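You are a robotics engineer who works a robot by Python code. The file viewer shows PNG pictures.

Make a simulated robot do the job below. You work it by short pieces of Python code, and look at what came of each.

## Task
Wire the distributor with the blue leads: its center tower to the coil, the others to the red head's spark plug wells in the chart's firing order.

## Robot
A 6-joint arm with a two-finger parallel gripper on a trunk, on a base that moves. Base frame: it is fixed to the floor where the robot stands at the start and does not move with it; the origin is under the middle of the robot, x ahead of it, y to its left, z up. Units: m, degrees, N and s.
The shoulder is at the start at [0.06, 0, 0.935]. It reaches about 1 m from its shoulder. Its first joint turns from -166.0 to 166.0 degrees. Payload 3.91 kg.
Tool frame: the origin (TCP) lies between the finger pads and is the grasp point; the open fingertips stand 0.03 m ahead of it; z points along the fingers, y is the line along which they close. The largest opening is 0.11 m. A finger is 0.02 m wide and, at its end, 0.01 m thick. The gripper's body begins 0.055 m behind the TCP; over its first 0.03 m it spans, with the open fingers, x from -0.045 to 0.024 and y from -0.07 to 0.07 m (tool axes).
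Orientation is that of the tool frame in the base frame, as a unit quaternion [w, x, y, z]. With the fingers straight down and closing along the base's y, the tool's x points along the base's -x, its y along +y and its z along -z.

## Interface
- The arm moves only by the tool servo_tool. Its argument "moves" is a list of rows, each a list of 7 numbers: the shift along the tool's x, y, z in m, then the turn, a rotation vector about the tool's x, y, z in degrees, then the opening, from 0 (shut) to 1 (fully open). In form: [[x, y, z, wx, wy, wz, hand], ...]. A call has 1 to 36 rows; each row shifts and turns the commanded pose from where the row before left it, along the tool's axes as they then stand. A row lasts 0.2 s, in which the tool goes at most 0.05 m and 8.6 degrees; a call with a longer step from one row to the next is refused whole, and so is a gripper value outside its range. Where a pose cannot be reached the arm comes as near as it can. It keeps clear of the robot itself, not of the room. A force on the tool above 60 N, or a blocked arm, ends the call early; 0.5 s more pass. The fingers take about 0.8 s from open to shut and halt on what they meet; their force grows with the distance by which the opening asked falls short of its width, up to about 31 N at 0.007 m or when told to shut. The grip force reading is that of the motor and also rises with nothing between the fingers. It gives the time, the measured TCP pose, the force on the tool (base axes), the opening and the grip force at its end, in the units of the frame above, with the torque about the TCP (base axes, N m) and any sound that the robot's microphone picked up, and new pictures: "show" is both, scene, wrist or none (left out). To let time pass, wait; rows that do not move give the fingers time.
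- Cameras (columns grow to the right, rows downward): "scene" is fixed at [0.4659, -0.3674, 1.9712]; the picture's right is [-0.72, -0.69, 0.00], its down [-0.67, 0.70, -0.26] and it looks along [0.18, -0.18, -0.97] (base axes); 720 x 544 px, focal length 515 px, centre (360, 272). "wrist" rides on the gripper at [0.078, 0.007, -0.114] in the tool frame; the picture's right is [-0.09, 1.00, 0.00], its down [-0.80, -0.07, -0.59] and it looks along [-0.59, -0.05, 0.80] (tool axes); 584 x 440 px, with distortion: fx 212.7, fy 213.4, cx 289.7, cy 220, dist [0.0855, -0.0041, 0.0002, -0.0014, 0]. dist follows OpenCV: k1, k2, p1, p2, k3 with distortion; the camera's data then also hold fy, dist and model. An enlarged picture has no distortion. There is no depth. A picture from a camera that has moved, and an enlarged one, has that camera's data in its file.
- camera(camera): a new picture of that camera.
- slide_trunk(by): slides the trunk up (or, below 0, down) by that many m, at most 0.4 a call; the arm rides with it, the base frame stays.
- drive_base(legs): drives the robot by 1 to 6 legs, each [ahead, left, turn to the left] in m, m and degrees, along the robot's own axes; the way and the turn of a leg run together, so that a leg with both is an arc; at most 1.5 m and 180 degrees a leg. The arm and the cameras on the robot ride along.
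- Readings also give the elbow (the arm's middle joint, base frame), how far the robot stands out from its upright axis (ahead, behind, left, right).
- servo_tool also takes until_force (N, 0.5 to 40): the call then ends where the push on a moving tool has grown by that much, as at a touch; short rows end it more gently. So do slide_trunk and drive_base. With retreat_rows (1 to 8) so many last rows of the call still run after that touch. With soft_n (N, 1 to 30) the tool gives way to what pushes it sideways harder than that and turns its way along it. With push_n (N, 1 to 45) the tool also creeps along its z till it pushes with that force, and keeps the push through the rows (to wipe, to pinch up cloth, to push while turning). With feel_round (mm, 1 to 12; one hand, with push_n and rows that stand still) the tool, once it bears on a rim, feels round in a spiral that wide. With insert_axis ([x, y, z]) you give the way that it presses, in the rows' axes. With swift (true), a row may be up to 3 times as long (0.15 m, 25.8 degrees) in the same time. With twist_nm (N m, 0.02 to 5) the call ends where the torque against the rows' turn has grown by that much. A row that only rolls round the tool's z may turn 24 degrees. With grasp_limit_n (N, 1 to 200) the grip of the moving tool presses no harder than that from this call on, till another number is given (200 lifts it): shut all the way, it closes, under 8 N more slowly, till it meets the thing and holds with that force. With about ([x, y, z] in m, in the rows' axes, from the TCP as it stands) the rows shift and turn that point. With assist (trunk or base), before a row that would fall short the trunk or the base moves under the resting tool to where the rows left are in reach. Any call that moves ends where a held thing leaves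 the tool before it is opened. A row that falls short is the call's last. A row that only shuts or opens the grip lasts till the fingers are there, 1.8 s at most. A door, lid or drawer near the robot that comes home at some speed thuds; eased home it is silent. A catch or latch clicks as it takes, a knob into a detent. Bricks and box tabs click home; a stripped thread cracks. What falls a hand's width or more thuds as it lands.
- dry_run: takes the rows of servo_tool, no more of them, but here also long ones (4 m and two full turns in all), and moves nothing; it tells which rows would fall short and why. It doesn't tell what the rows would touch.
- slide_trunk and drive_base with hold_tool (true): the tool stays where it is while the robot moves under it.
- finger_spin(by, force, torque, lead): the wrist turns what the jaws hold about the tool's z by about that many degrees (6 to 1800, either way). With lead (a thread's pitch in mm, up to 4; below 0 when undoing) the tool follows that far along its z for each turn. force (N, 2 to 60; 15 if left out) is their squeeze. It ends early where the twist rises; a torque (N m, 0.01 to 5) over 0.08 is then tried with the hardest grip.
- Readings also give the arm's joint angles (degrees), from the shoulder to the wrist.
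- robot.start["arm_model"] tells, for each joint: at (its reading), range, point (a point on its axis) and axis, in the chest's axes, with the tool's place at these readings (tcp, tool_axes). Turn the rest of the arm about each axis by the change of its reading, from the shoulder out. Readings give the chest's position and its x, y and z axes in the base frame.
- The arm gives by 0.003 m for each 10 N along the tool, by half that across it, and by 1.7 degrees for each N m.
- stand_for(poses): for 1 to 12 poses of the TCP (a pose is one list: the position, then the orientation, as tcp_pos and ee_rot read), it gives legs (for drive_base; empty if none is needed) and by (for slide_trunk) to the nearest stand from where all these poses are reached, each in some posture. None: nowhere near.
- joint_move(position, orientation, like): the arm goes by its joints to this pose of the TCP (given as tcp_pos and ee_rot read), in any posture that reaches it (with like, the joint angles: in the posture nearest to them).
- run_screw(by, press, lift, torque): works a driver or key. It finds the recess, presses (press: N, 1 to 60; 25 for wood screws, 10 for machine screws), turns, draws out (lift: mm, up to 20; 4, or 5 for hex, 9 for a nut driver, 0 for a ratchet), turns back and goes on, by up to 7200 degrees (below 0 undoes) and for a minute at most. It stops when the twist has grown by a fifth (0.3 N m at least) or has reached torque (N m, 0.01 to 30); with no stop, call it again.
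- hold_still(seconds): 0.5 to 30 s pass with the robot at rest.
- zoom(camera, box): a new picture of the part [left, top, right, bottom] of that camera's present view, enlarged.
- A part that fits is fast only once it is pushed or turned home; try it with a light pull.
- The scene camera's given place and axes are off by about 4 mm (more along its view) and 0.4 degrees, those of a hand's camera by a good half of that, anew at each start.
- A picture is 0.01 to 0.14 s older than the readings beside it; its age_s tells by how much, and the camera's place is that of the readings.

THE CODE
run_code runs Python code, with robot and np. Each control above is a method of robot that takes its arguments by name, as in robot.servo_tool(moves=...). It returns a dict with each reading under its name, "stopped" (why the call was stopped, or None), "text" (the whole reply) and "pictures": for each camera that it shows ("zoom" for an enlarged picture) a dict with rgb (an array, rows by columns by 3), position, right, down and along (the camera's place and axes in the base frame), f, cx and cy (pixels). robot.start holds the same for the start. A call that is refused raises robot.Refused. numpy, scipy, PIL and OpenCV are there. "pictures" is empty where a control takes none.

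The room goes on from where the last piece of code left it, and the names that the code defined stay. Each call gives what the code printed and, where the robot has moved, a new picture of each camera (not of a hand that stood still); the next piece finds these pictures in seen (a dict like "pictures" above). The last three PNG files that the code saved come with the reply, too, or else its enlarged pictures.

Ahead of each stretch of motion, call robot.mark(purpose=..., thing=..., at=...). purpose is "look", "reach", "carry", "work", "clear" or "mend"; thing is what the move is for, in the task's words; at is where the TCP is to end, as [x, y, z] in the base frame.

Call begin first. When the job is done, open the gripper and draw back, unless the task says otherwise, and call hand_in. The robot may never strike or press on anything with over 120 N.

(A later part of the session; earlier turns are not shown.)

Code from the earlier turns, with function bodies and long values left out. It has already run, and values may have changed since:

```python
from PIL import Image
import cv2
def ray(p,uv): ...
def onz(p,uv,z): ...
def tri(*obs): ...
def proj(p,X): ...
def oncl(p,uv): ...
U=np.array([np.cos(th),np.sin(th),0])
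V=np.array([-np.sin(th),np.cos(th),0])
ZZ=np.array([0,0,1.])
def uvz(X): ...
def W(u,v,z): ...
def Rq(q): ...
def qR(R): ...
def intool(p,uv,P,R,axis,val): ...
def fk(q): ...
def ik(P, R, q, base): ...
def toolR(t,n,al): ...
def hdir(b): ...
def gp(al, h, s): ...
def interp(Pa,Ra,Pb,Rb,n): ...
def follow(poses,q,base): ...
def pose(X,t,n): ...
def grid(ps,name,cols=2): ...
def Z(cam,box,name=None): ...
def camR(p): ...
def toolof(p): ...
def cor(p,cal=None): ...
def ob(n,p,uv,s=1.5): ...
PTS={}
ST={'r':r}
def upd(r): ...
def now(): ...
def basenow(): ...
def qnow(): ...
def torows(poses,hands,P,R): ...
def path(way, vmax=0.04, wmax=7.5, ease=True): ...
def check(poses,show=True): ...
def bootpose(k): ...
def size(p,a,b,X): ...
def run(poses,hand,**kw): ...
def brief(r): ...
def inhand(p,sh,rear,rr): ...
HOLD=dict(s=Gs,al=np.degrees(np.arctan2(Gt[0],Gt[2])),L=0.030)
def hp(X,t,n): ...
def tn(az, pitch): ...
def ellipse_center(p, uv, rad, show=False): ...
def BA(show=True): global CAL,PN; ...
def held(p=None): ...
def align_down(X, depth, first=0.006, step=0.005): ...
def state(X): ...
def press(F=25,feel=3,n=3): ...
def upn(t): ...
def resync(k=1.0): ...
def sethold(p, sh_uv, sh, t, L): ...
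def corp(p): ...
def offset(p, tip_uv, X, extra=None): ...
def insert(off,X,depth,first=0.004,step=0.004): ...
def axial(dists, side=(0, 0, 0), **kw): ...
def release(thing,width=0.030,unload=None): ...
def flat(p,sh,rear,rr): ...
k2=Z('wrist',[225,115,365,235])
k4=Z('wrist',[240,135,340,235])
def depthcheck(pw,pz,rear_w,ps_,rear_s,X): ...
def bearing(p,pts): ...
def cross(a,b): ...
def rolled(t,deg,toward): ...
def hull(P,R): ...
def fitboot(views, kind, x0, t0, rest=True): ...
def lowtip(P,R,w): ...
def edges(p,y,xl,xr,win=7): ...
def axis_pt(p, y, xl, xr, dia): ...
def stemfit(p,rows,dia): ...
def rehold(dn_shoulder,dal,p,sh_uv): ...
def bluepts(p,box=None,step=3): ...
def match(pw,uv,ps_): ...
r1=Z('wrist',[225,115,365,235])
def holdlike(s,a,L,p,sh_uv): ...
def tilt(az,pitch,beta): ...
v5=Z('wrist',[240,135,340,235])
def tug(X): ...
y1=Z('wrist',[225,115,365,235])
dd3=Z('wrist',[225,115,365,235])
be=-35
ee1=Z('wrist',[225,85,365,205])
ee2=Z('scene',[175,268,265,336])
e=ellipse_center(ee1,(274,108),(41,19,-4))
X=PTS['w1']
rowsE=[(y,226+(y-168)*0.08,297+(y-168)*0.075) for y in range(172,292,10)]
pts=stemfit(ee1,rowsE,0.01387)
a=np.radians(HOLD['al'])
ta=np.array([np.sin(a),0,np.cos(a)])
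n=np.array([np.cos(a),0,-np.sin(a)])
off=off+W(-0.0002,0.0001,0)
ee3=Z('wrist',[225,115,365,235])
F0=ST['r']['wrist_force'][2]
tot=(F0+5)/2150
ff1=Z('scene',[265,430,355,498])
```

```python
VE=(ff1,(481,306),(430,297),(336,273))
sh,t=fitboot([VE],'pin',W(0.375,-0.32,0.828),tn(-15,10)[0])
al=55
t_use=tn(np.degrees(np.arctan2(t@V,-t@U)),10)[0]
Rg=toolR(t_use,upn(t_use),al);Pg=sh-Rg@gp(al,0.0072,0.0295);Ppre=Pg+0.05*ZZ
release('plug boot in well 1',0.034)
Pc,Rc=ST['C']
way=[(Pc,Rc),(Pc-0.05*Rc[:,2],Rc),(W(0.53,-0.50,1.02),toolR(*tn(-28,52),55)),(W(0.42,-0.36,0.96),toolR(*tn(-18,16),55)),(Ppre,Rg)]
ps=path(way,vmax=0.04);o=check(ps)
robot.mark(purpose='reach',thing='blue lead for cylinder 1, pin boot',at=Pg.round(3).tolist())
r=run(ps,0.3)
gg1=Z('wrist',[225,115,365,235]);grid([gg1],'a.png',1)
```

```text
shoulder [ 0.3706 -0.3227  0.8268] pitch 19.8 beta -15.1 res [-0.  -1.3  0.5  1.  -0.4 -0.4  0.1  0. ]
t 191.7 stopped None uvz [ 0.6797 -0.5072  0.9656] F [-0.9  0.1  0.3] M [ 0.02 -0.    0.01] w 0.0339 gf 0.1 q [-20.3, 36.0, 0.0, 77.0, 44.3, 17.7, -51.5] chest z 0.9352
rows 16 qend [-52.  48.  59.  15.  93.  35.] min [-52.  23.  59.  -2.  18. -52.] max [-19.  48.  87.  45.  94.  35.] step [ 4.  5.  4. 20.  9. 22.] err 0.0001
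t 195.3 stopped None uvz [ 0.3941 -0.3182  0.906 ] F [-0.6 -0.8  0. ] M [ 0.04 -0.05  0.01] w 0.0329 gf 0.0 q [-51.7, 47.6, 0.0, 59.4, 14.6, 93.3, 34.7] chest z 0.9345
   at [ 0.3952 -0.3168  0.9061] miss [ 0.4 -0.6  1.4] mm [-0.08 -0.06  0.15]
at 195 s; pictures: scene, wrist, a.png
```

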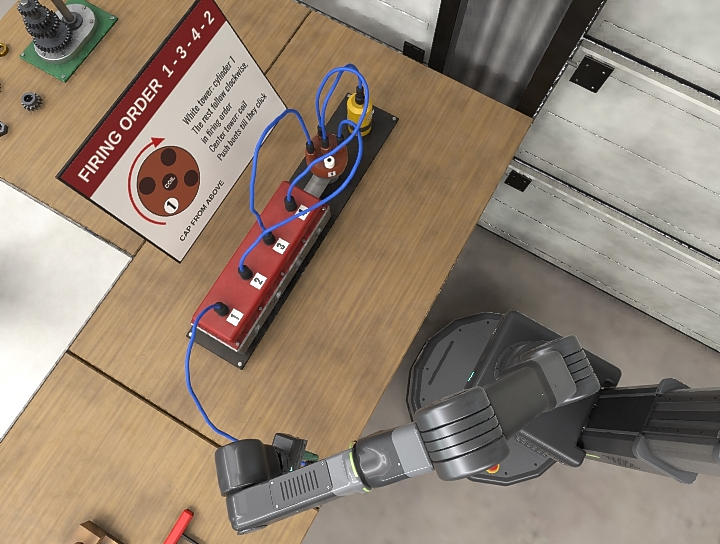

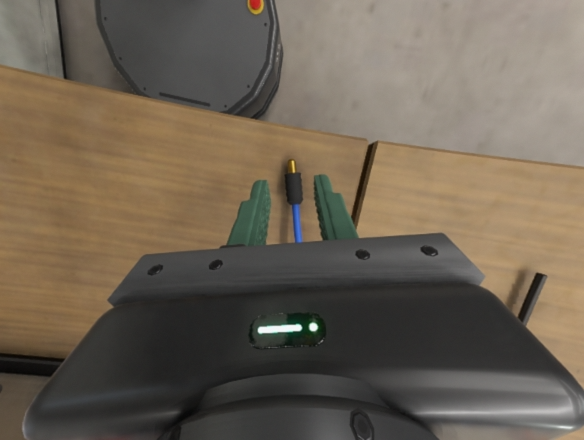

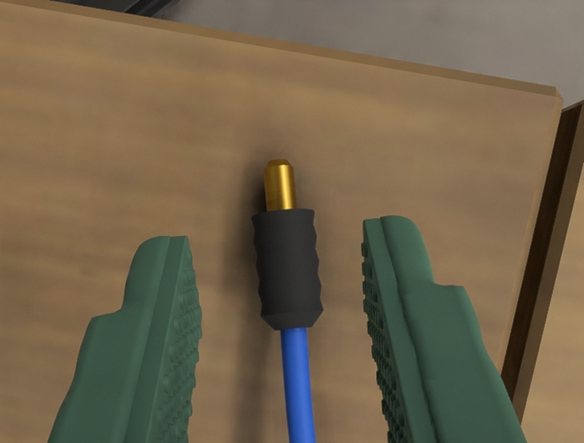

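```python
def widths(p,sh_uv,rear_uv,half):
    out=[]
    for f in np.linspace(0.08,0.92,15):
        c=np.array(sh_uv)*(1-f)+np.array(rear_uv)*f;l,r_=edges(p,int(round(c[1])),c[0]-half,c[0]+half,6);out.append((r_-l)/p['f'])
    return np.array(out)
ref=[widths(k2,(280.5,222),(287,322.5),31),widths(r1,(279,211),(282,315),31),widths(y1,(280,203.5),(286.5,306.5),31)]
cur=widths(gg1,(283,213),(292,313.5),30)
ff=np.linspace(0.08,0.92,15)
for rf in ref:
    k=np.polyfit(ff,rf/cur,1);print('ratio',k,'extra pitch deg',np.degrees(-k[0]*0.2/0.027).round(1))
print(np.polyfit(ff,ref[0]/ref[1],1),np.polyfit(ff,ref[0]/ref[2],1))
sh,t=fitboot([VE,(gg1,(278,163),(283,213),(292,313.5))],'pin',sh,tn(-15,10)[0])
Image.fromarray(np.hstack([cv2.resize(q['rgb'][130:370,220:350],None,fx=3,fy=3,interpolation=cv2.INTER_CUBIC) for q in (gg1,r1,y1)])).save('a.png')
```

```text
ratio [0.0039 1.0183] extra pitch deg -1.7
ratio [0.0029 1.021 ] extra pitch deg -1.2
ratio [0.0025 1.0348] extra pitch deg -1.0
[0.0011 0.9973] [0.0015 0.984 ]
shoulder [ 0.3705 -0.3227  0.8269] pitch 17.1 beta -15.6 res [-0.  -0.9  0.7  1.3 -0.2 -1.   0.4  0.2  0.8 -0.3 -0.2 -0.4 -0.2 -0.1]
at 195 s; pictures: a.png
```

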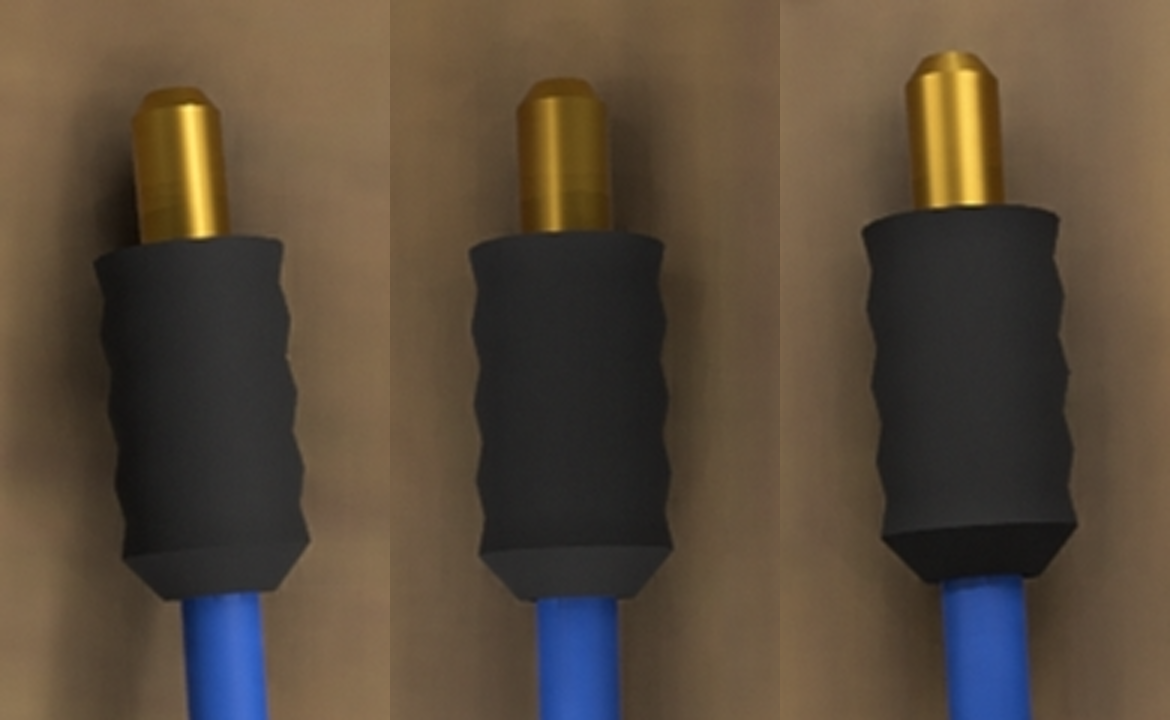

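```python
t=tn(-15.6,10)[0];sh=(onz(cor(gg1),(283,213),0.8272)+onz(cor(ff1),(430,297),0.8272))/2;print(uvz(sh))
resync(0.6)
Rg=toolR(t,upn(t),al);Pg=sh-Rg@gp(al,0.0082,0.0295);print('clearance',lowtip(Pg,Rg,0.03))
r=run(path([ST['C'],(Pg,Rg)],vmax=0.018),0.28)
gg2=Z('wrist',[240,135,340,235]);grid([gg2],'a.png',1);print(proj(cor(gg2),sh),proj(cor(gg2),sh-0.027*t))
```

```text
[ 0.3707 -0.3225  0.8272]
clearance 0.0036816251759520524
t 196.7 stopped None uvz [ 0.3938 -0.3177  0.8538] F [-0.7 -0.4  0.3] M [ 0.04 -0.01  0.05] w 0.0313 gf 0.0 q [-51.9, 51.4, 0.0, 61.7, 14.4, 87.8, 32.5] chest z 0.9345
   at [ 0.3935 -0.3153  0.8527] miss [-1.5  0.4 -1.4] mm [ 0.23  0.08 -0.2 ]
[287.9588 174.2193] [299.7808 336.2181]
at 197 s; pictures: scene, wrist, a.png
```

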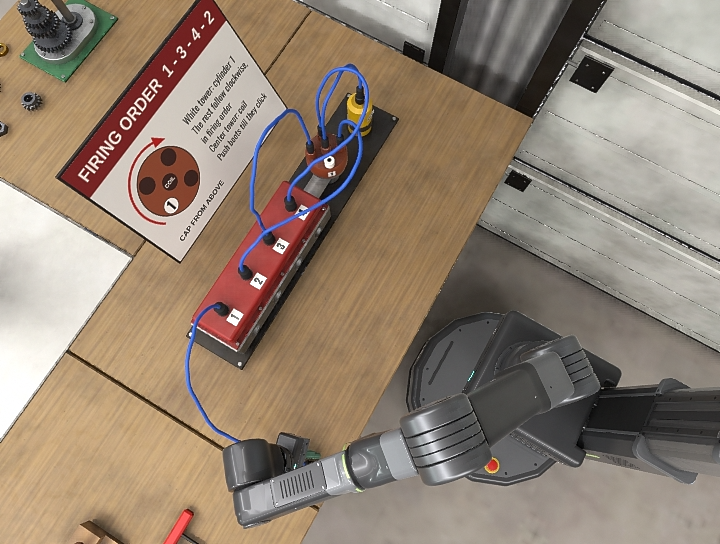

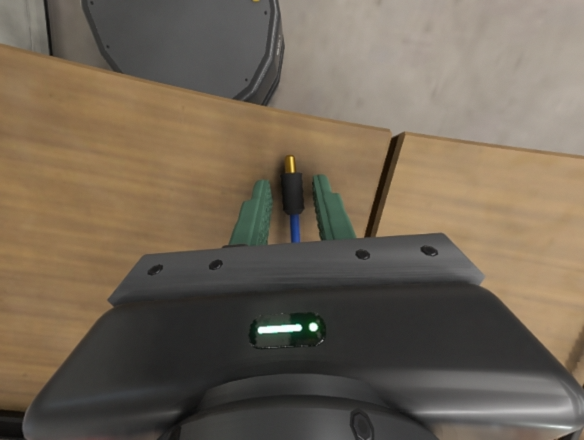

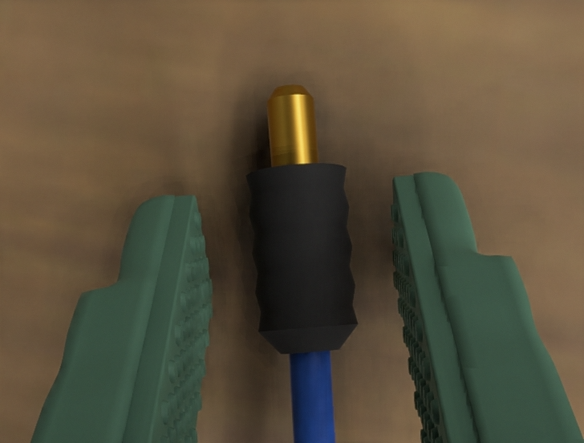

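```python
Pc,Rc=ST['C'];Pn=Pc-0.0007*t+0.0003*Rc[:,1]
r=run([(Pn,Rc)]*5,[0.26,0,0,0,0])
gg3=Z('wrist',[240,135,340,235]);grid([gg3],'a.png',1)
cur=widths(gg3,(294.5,166),(305,322),47)
for nm,p,a_,b_ in [('k4',k4,(294.5,166),(305,321)),('v5',v5,(294.5,164),(304.5,319))]:
    print(nm,[round(np.diff(edges(q,y,266+(y-100)*.07,314+(y-100)*.07,6))[0],2) for q in (gg3,p) for y in (105,125,145)])
```

```text
t 198.3 stopped None uvz [ 0.3943 -0.3164  0.8529] F [0.2 0.1 0.2] M [-0.   -0.01  0.02] w 0.0145 gf 31.3 q [-51.9, 51.4, 0.0, 61.6, 14.3, 87.7, 32.6] chest z 0.9345
    ['mean force: [-0.06, 0.05, -0.16]']
   at [ 0.3954 -0.317   0.8526] miss [-0.2 -1.7 -1.6] mm [ 0.3   0.02 -0.12]
k4 [np.float64(46.58), np.float64(47.41), np.float64(47.02), np.float64(46.38), np.float64(45.87), np.float64(42.83)]
v5 [np.float64(46.58), np.float64(47.41), np.float64(47.02), np.float64(43.81), np.float64(43.21), np.float64(43.48)]
at 198 s; pictures: scene, wrist, a.png
```

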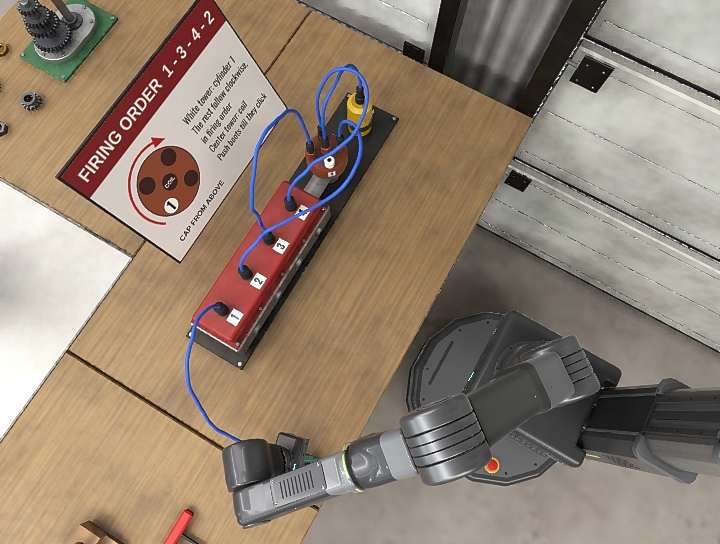

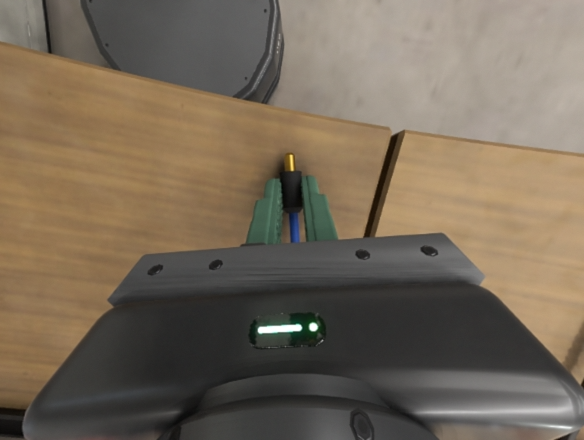

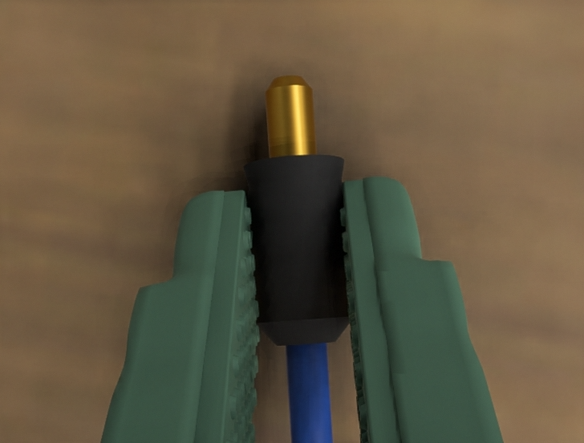

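```python
holdlike([0.0115,0,0.0353],55.8,0.013,gg3,(294.5,162))
X=PTS['t1'];be=-12;resync(0.6)
way=[ST['C'],hp(W(0.374,-0.33,0.91),*tn(-14,18)),hp(W(0.40,-0.52,1.0),*tn(-12,36)),hp(W(0.46,-0.76,1.02),*tn(-14,62)),hp(W(0.53,-0.868,1.015),*tn(be,90))]
ps=path(way,vmax=0.04);o=check(ps)
robot.mark(purpose='carry',thing='blue lead for cylinder 1, pin boot to the white tower',at=hp(X,*tn(be,90))[0].round(3).tolist())
r=run(ps,0);state(X)
hh1=Z('wrist',[150,110,430,280]);hh2=Z('scene',[250,90,440,260]);grid([hh1],'a.png',1);grid([hh2],'b.png',1)
```

```text
hold [0.0118 0.0006 0.0355] alpha 55.8 tip clearance 0.0046 depth 0.0077
rows 20 qend [ 25.  10.  97.  56.  37. -73.] min [-53.   3.  62.  -2.  37. -73.] max [25. 50. 99. 56. 88. 38.] step [ 8.  5.  4. 14.  7. 16.] err 0.0001
t 203.5 stopped None uvz [ 0.5074 -0.8724  1.0437] F [-1.   1.  -0.6] M [0.01 0.01 0.06] w 0.0145 gf 31.0 q [24.2, 10.4, 0.0, 97.3, 55.7, 36.5, -72.0] chest z 0.9347
   at [ 0.5081 -0.8732  1.043 ] miss [ 0.2  0.1 -1.8] mm [0.14 0.21 0.25]
   shoulder rel socket mm [-146.4   16.    51.2] tip [-146.5   16.    38.2] axis [-0.004   0.0015 -1.    ]
at 204 s; pictures: scene, wrist, a.png, b.png
```

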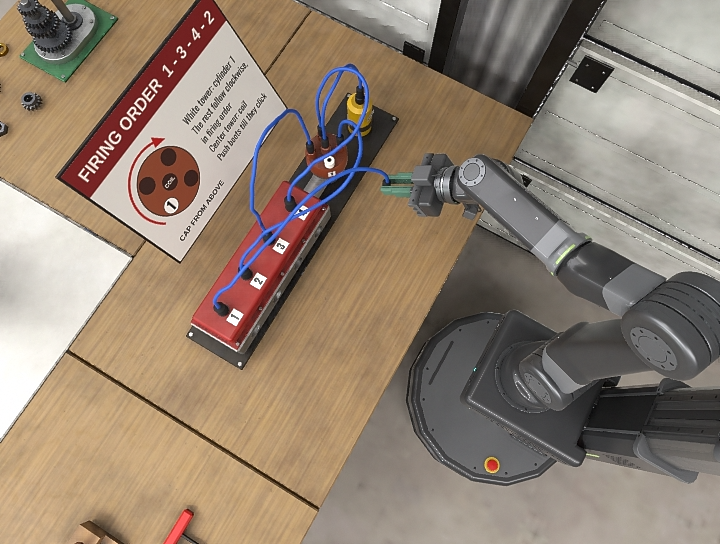

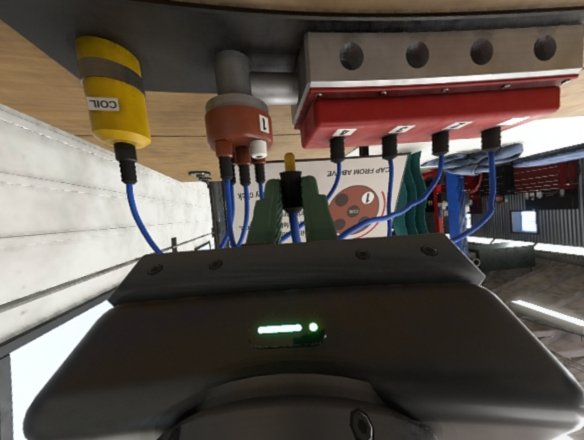

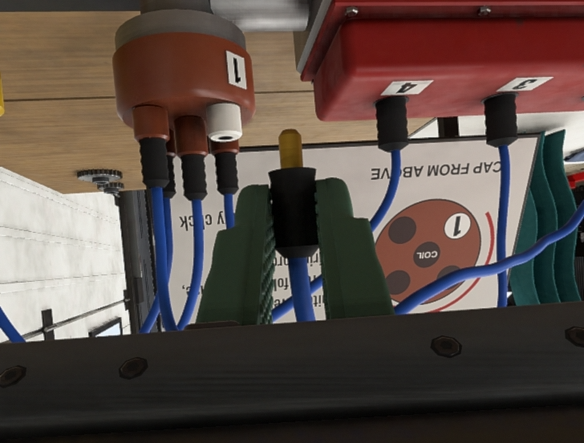

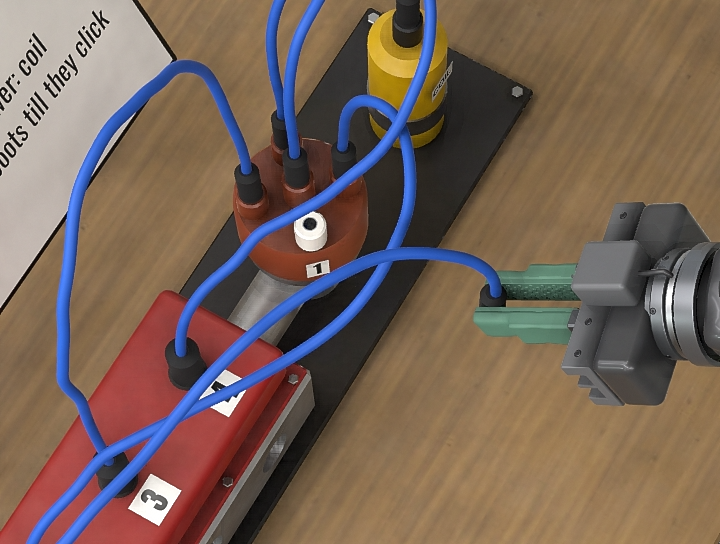

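```python
resync(0.6)
way=[ST['C'],hp(W(0.61,-0.888,0.992),*tn(be,90)),hp(X+0.021*ZZ,*tn(be,90))]
ps=path(way,vmax=0.025);o=check(ps)
r=run(ps,0);state(X)
ii1=Z('wrist',[240,105,340,205]);ii2=Z('scene',[285,115,375,183]);grid([ii1],'a.png',1);grid([ii2],'b.png',1)
```

```text
rows 8 qend [ 19.  29.  78.  53.  32. -67.] min [ 19.  12.  78.  53.  32. -74.] max [ 24.  29.  96.  57.  36. -67.] step [1. 3. 3. 1. 1. 2.] err 0.0001
t 209.0 stopped None uvz [ 0.6518 -0.8907  1.0122] F [ 0.5  0.1 -0.5] M [-0.03 -0.01  0.03] w 0.0145 gf 30.7 q [18.8, 29.0, 0.0, 78.9, 53.8, 32.1, -67.9] chest z 0.9343
   at [ 0.6529 -0.8899  1.0123] miss [-1.5 -0.6 -0.4] mm [ 0.04 -0.21 -0.01]
   shoulder rel socket mm [-1.4 -0.6 20.7] tip [-1.4 -0.6  7.7] axis [ 0.0036  0.0003 -1.    ]
at 209 s; pictures: scene, wrist, a.png, b.png
```

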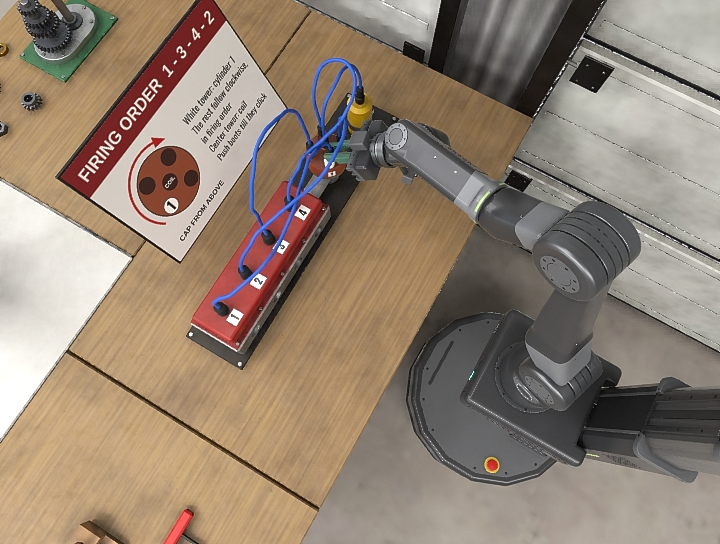

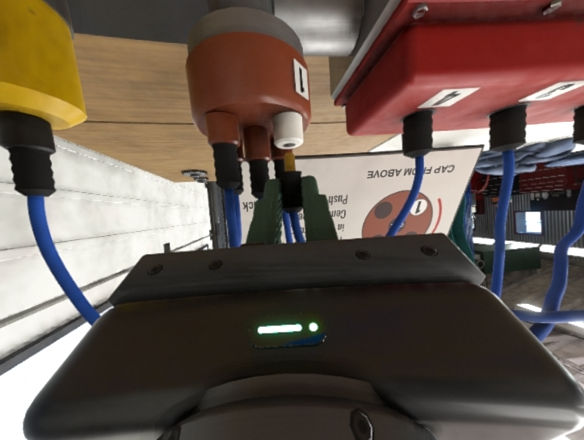

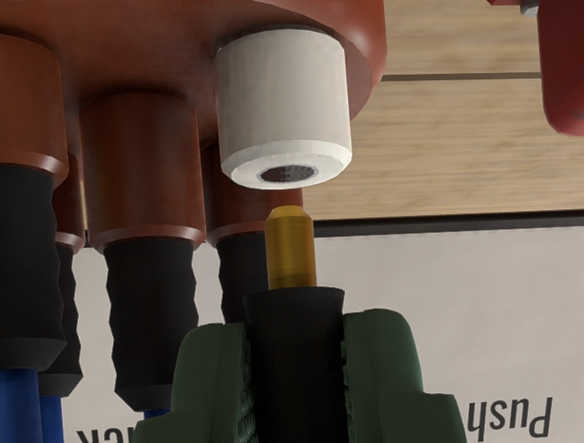

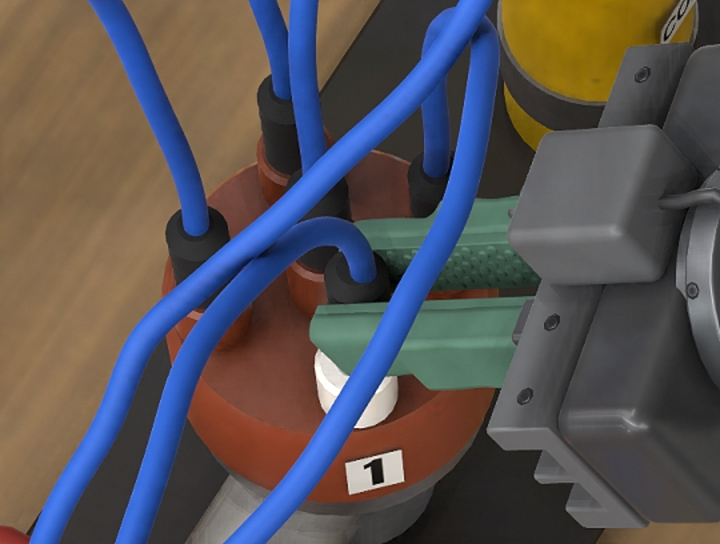

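```python
ob('t1',ii1,(287,174),1.2)
BA(['t1']);X=PTS['t1'];state(X)
off=offset(ii1,(288,211),X)
dc=depthcheck(ii1,gg3,(304.5,319),ii2,(357,277),X)
```

```text
t1 [ 0.6765 -0.884   0.962 ] sd [0.4 0.4 0.4]
cal {'scene': array([ 0.0013,  0.0005, -0.0068, -0.0002,  0.0044, -0.0079]), 'wrist': array([-0.0011,  0.0009, -0.0006,  0.0014, -0.0029,  0.0052])} cost 35.1 337
pose noise rms [0.3853 0.2723 0.1777 0.8699 1.1935 0.435 ]
big residuals mm [('Cbn', 'wrist', array([ 0.6, -1.4])), ('Cpn', 'wrist', array([-1.3, -0.3])), ('Bpn', 'wrist', array([-1. , -0.8])), ('Eps', 'scene', array([ 0.2, -0.9])), ('D2r', 'scene', array([-0.3,  1.1])), ('t2', 'wrist', array([ 1.3, -0.1])), ('tc', 'wrist', array([-1.2,  0.1])), ('fing', '', array([-1. ,  0.5])), ('fing', '', array([-1. ,  0.9])), ('fing', '', array([-1. ,  0.1]))]
   shoulder rel socket mm [-1.4 -0.6 20.6] tip [-1.4 -0.6  7.6] axis [ 0.0036  0.0003 -1.    ]
tip rel socket mm [-1.66 -0.62  6.59]
rear by two views [-2.56 -1.24 46.49] [0.0001 0.0001]
at 209 s; pictures: none, as the robot has not moved
```

```python
off=off+W(-0.0003,-0.0001,0)
robot.mark(purpose='work',thing='blue lead, push pin boot into the white tower',at=hp(X,*tn(be,90))[0].round(3).tolist())
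r=run(insert(off,X,-0.007,first=0.003,step=0.003),0,until_force=24);state(X)
ii3=Z('wrist',[240,125,340,225]);grid([ii3],'a.png',1)
```

```text
t 211.6 stopped None uvz [ 0.6545 -0.8888  0.9909] F [-0.5 -0.6  9.3] M [-0.   -0.18  0.03] w 0.0145 gf 30.8 q [19.0, 30.9, 0.0, 79.5, 57.5, 30.9, -72.2] chest z 0.9355
    ['heard: snap']
   at [ 0.6558 -0.8891  0.9922] miss [-0.7 -0.5  6. ] mm [-0.05 -0.56 -0.12]
   shoulder rel socket mm [1.6 0.3 0.5] tip [  1.7   0.3 -12.5] axis [ 0.0062  0.0005 -1.    ]
at 212 s; pictures: scene, wrist, a.png
```

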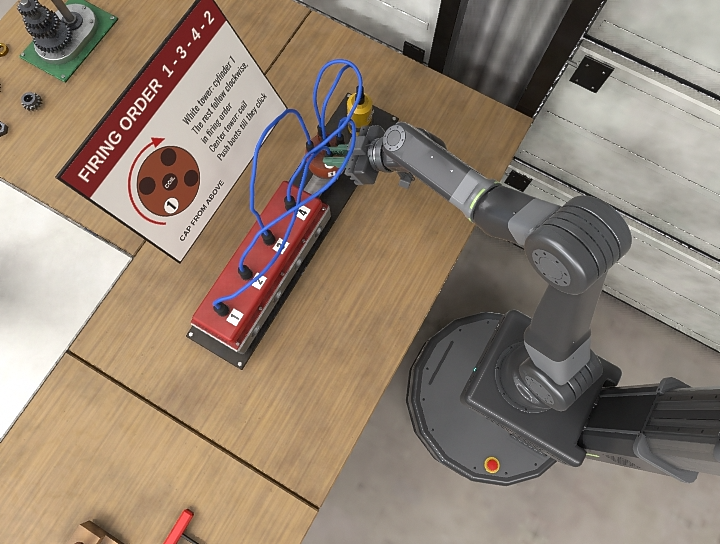

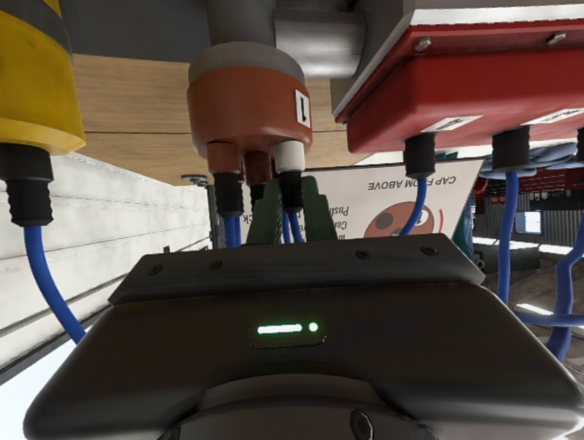

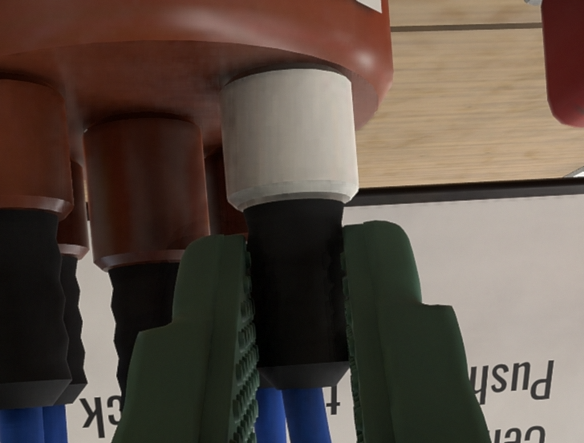

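```python
F0=ST['r']['wrist_force'][2];tot=(F0+5)/1750
r=axial([-tot/4]*4+[0,0,0],until_force=8);state(X)
ii4=Z('wrist',[240,125,340,225]);grid([ii4],'a.png',1)
```

```text
t 213.4 stopped stopped in row 6: the force on the tool changed by as much as was asked; the commanded pose now lies on the row's line, as far along as the tool got uvz [ 0.6558 -0.8893  0.9908] F [-0.2  0.4 -2.1] M [-0.05  0.    0.03] w 0.0145 gf 31.4 q [18.6, 30.8, 0.0, 79.1, 54.9, 31.3, -69.5] chest z 0.9343
    ['mean force: [-2.17, -1.86, -7.55]', "stopped in row 6: the force on the tool changed by as much as was asked; the commanded pose now lies on the row's line, as far along as the tool got"]
   shoulder rel socket mm [ 1.7  0.4 -0.4] tip [  1.5   0.4 -13.4] axis [-0.0126 -0.0002 -0.9999]
at 213 s; pictures: scene, wrist, a.png
```

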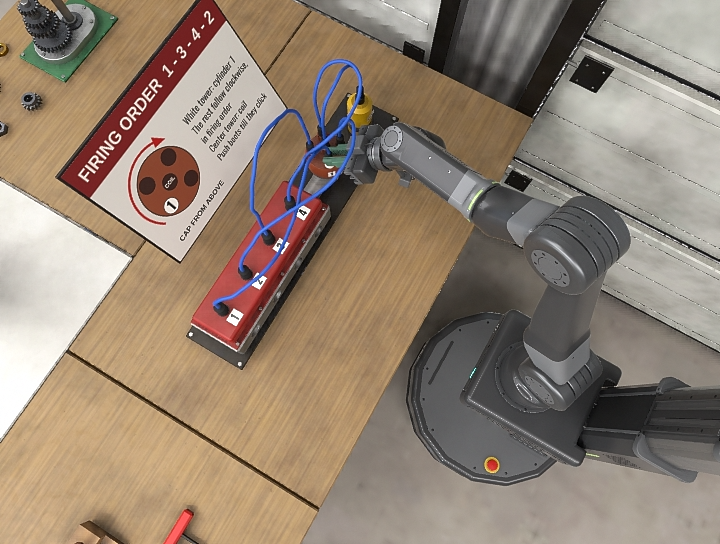

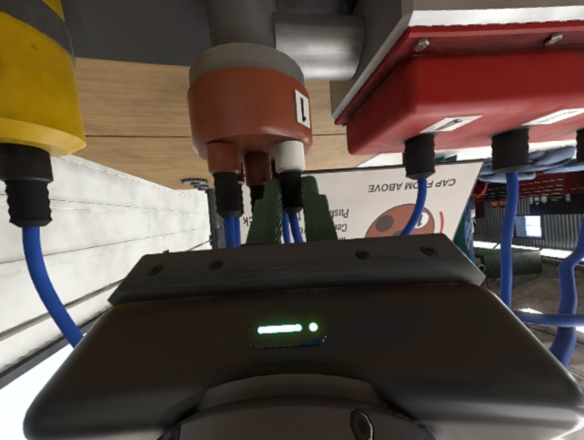

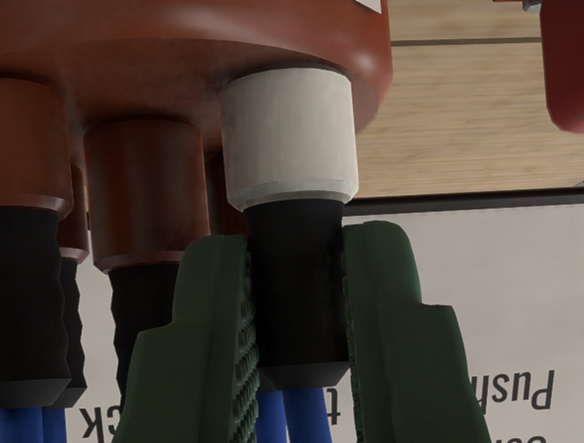

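```python
release('pin boot in the white tower',0.024)
Pc,Rc=ST['C'];end=Pc+0.19*hdir(be)+0.025*ZZ
robot.mark(purpose='clear',thing='blue leads',at=end.round(3).tolist())
ps=path([(Pc,Rc),(Pc+0.05*hdir(be)+0.004*ZZ,Rc),(Pc+0.12*hdir(be)+0.006*ZZ,Rc),(end,Rc)],vmax=0.028);o=check(ps)
r=run(ps,np.interp(np.arange(len(ps)),[0,3,len(ps)-2],[0.218,0.218,1]))
jj1=Z('scene',[170,45,420,345]);jj2=Z('scene',[285,105,385,190])
jj3=Z('wrist',[60,90,300,230]);jj4=Z('wrist',[290,80,530,220])
grid([jj1],'b.png',1);grid([jj2],'c.png',1);grid([jj3,jj4],'a.png',2)
```

```text
t 214.3 stopped None uvz [ 0.6552 -0.8895  0.9916] F [-0.   0.4  0.6] M [ 0.01 -0.01  0.  ] w 0.0236 gf 0.0 q [18.7, 30.9, 0.0, 79.2, 55.1, 31.3, -69.7] chest z 0.9343
rows 9 qend [ 37.  13.  98.  62.  45. -86.] min [ 20.  13.  81.  56.  32. -86.] max [ 37.  30.  98.  63.  45. -71.] step [3. 3. 3. 2. 3. 3.] err 0.0001
t 217.1 stopped None uvz [ 0.4714 -0.9268  1.016 ] F [-0.4  0.7 -0.5] M [-0.01  0.02  0.03] w 0.1102 gf 0.1 q [36.0, 13.0, 0.0, 98.4, 61.2, 44.3, -85.3] chest z 0.934
   at [ 0.4711 -0.9277  1.0151] miss [ 0.7 -0.3 -1.3] mm [ 0.37  0.24 -0.06]
at 217 s; pictures: scene, wrist, b.png, c.png, a.png
```

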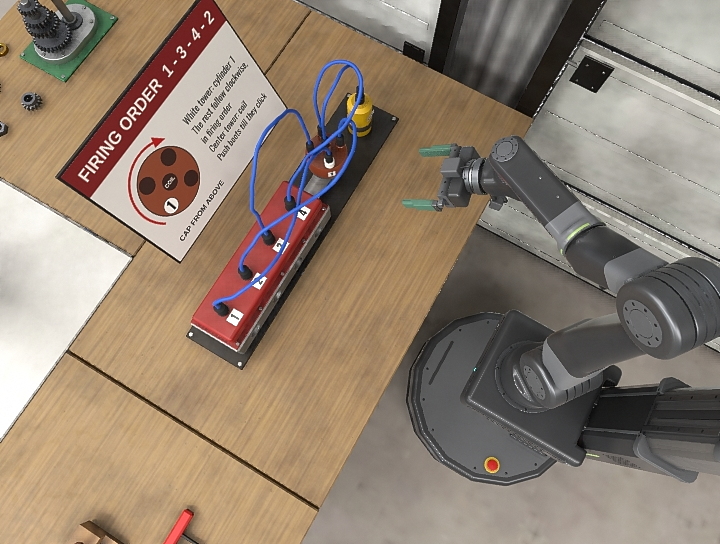

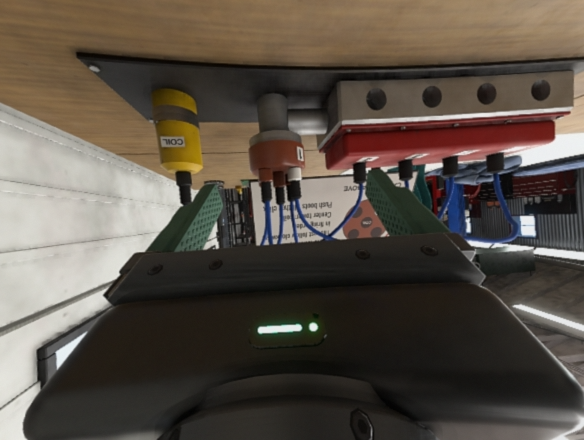

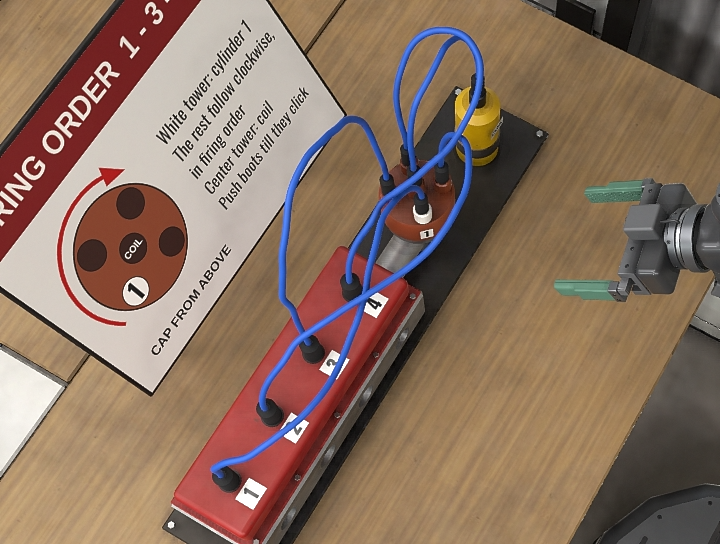

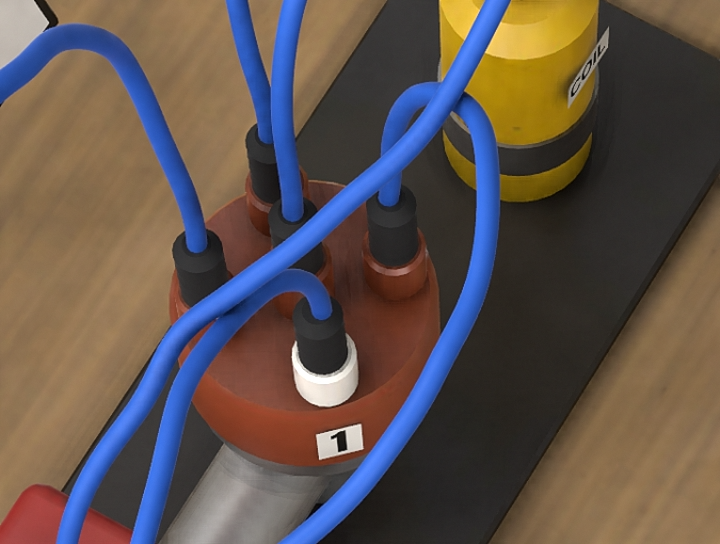

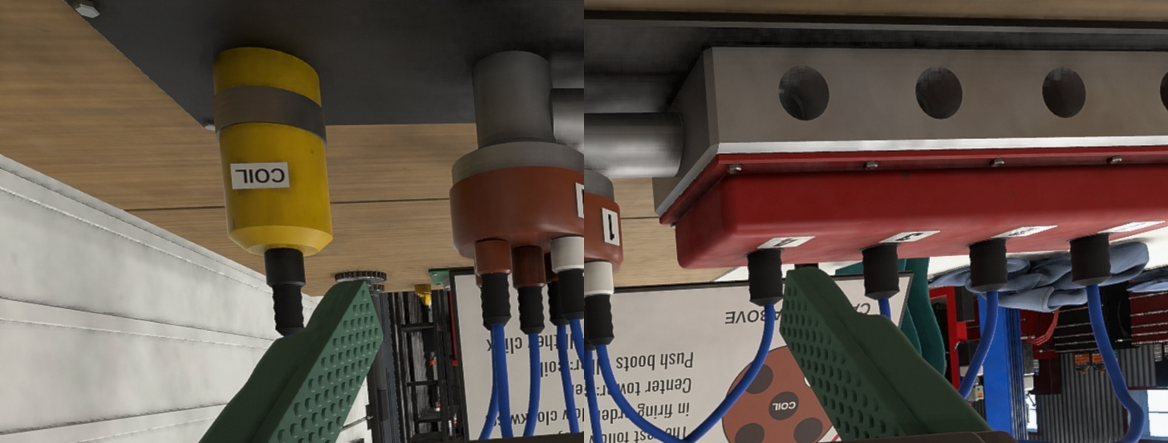

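```python
kk=[Z('wrist',b) for b in ([245,155,325,215],[145,155,225,215],[340,140,440,215],[425,130,525,205])]
grid([cv2.convertScaleAbs(k['rgb'],alpha=2.0) for k in kk],'a.png',2)
```

```text
at 217 s; pictures: a.png
```

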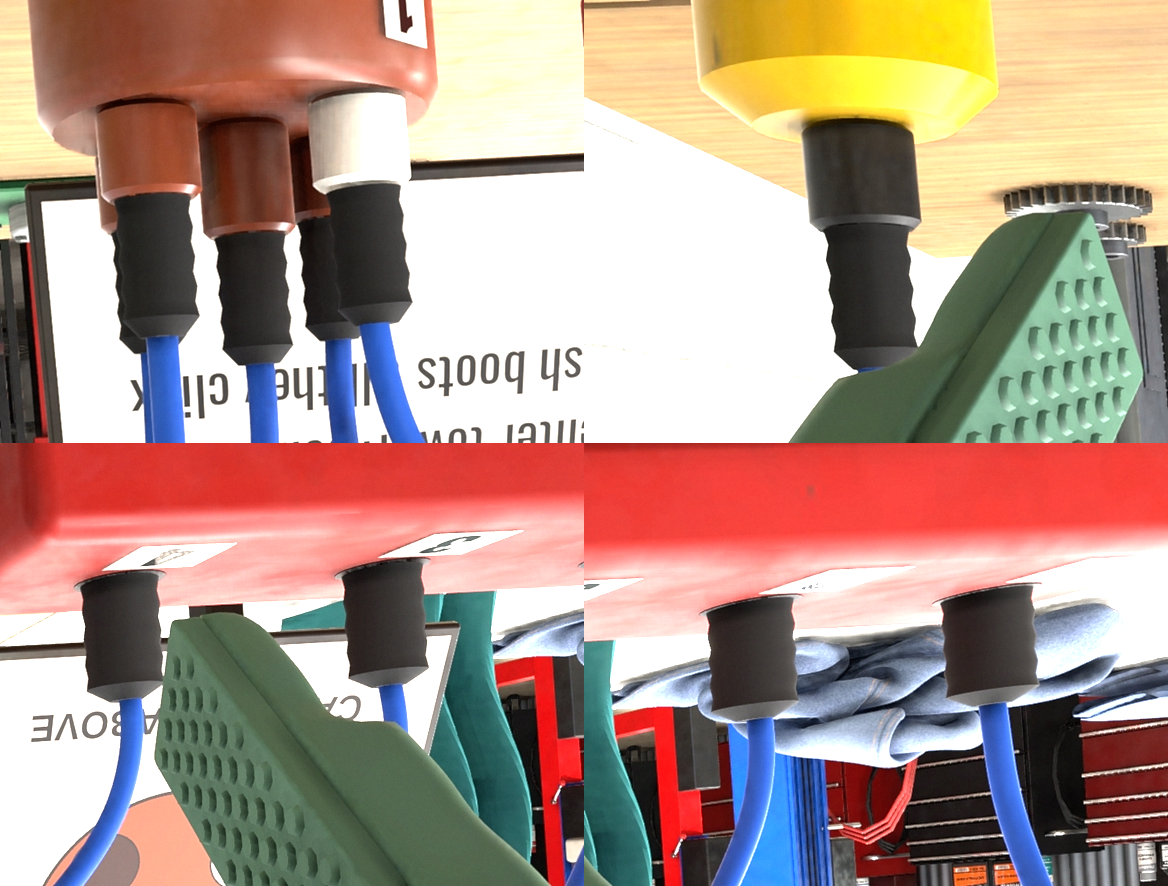

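Request:
hand_in()

```text
Handed in.
```

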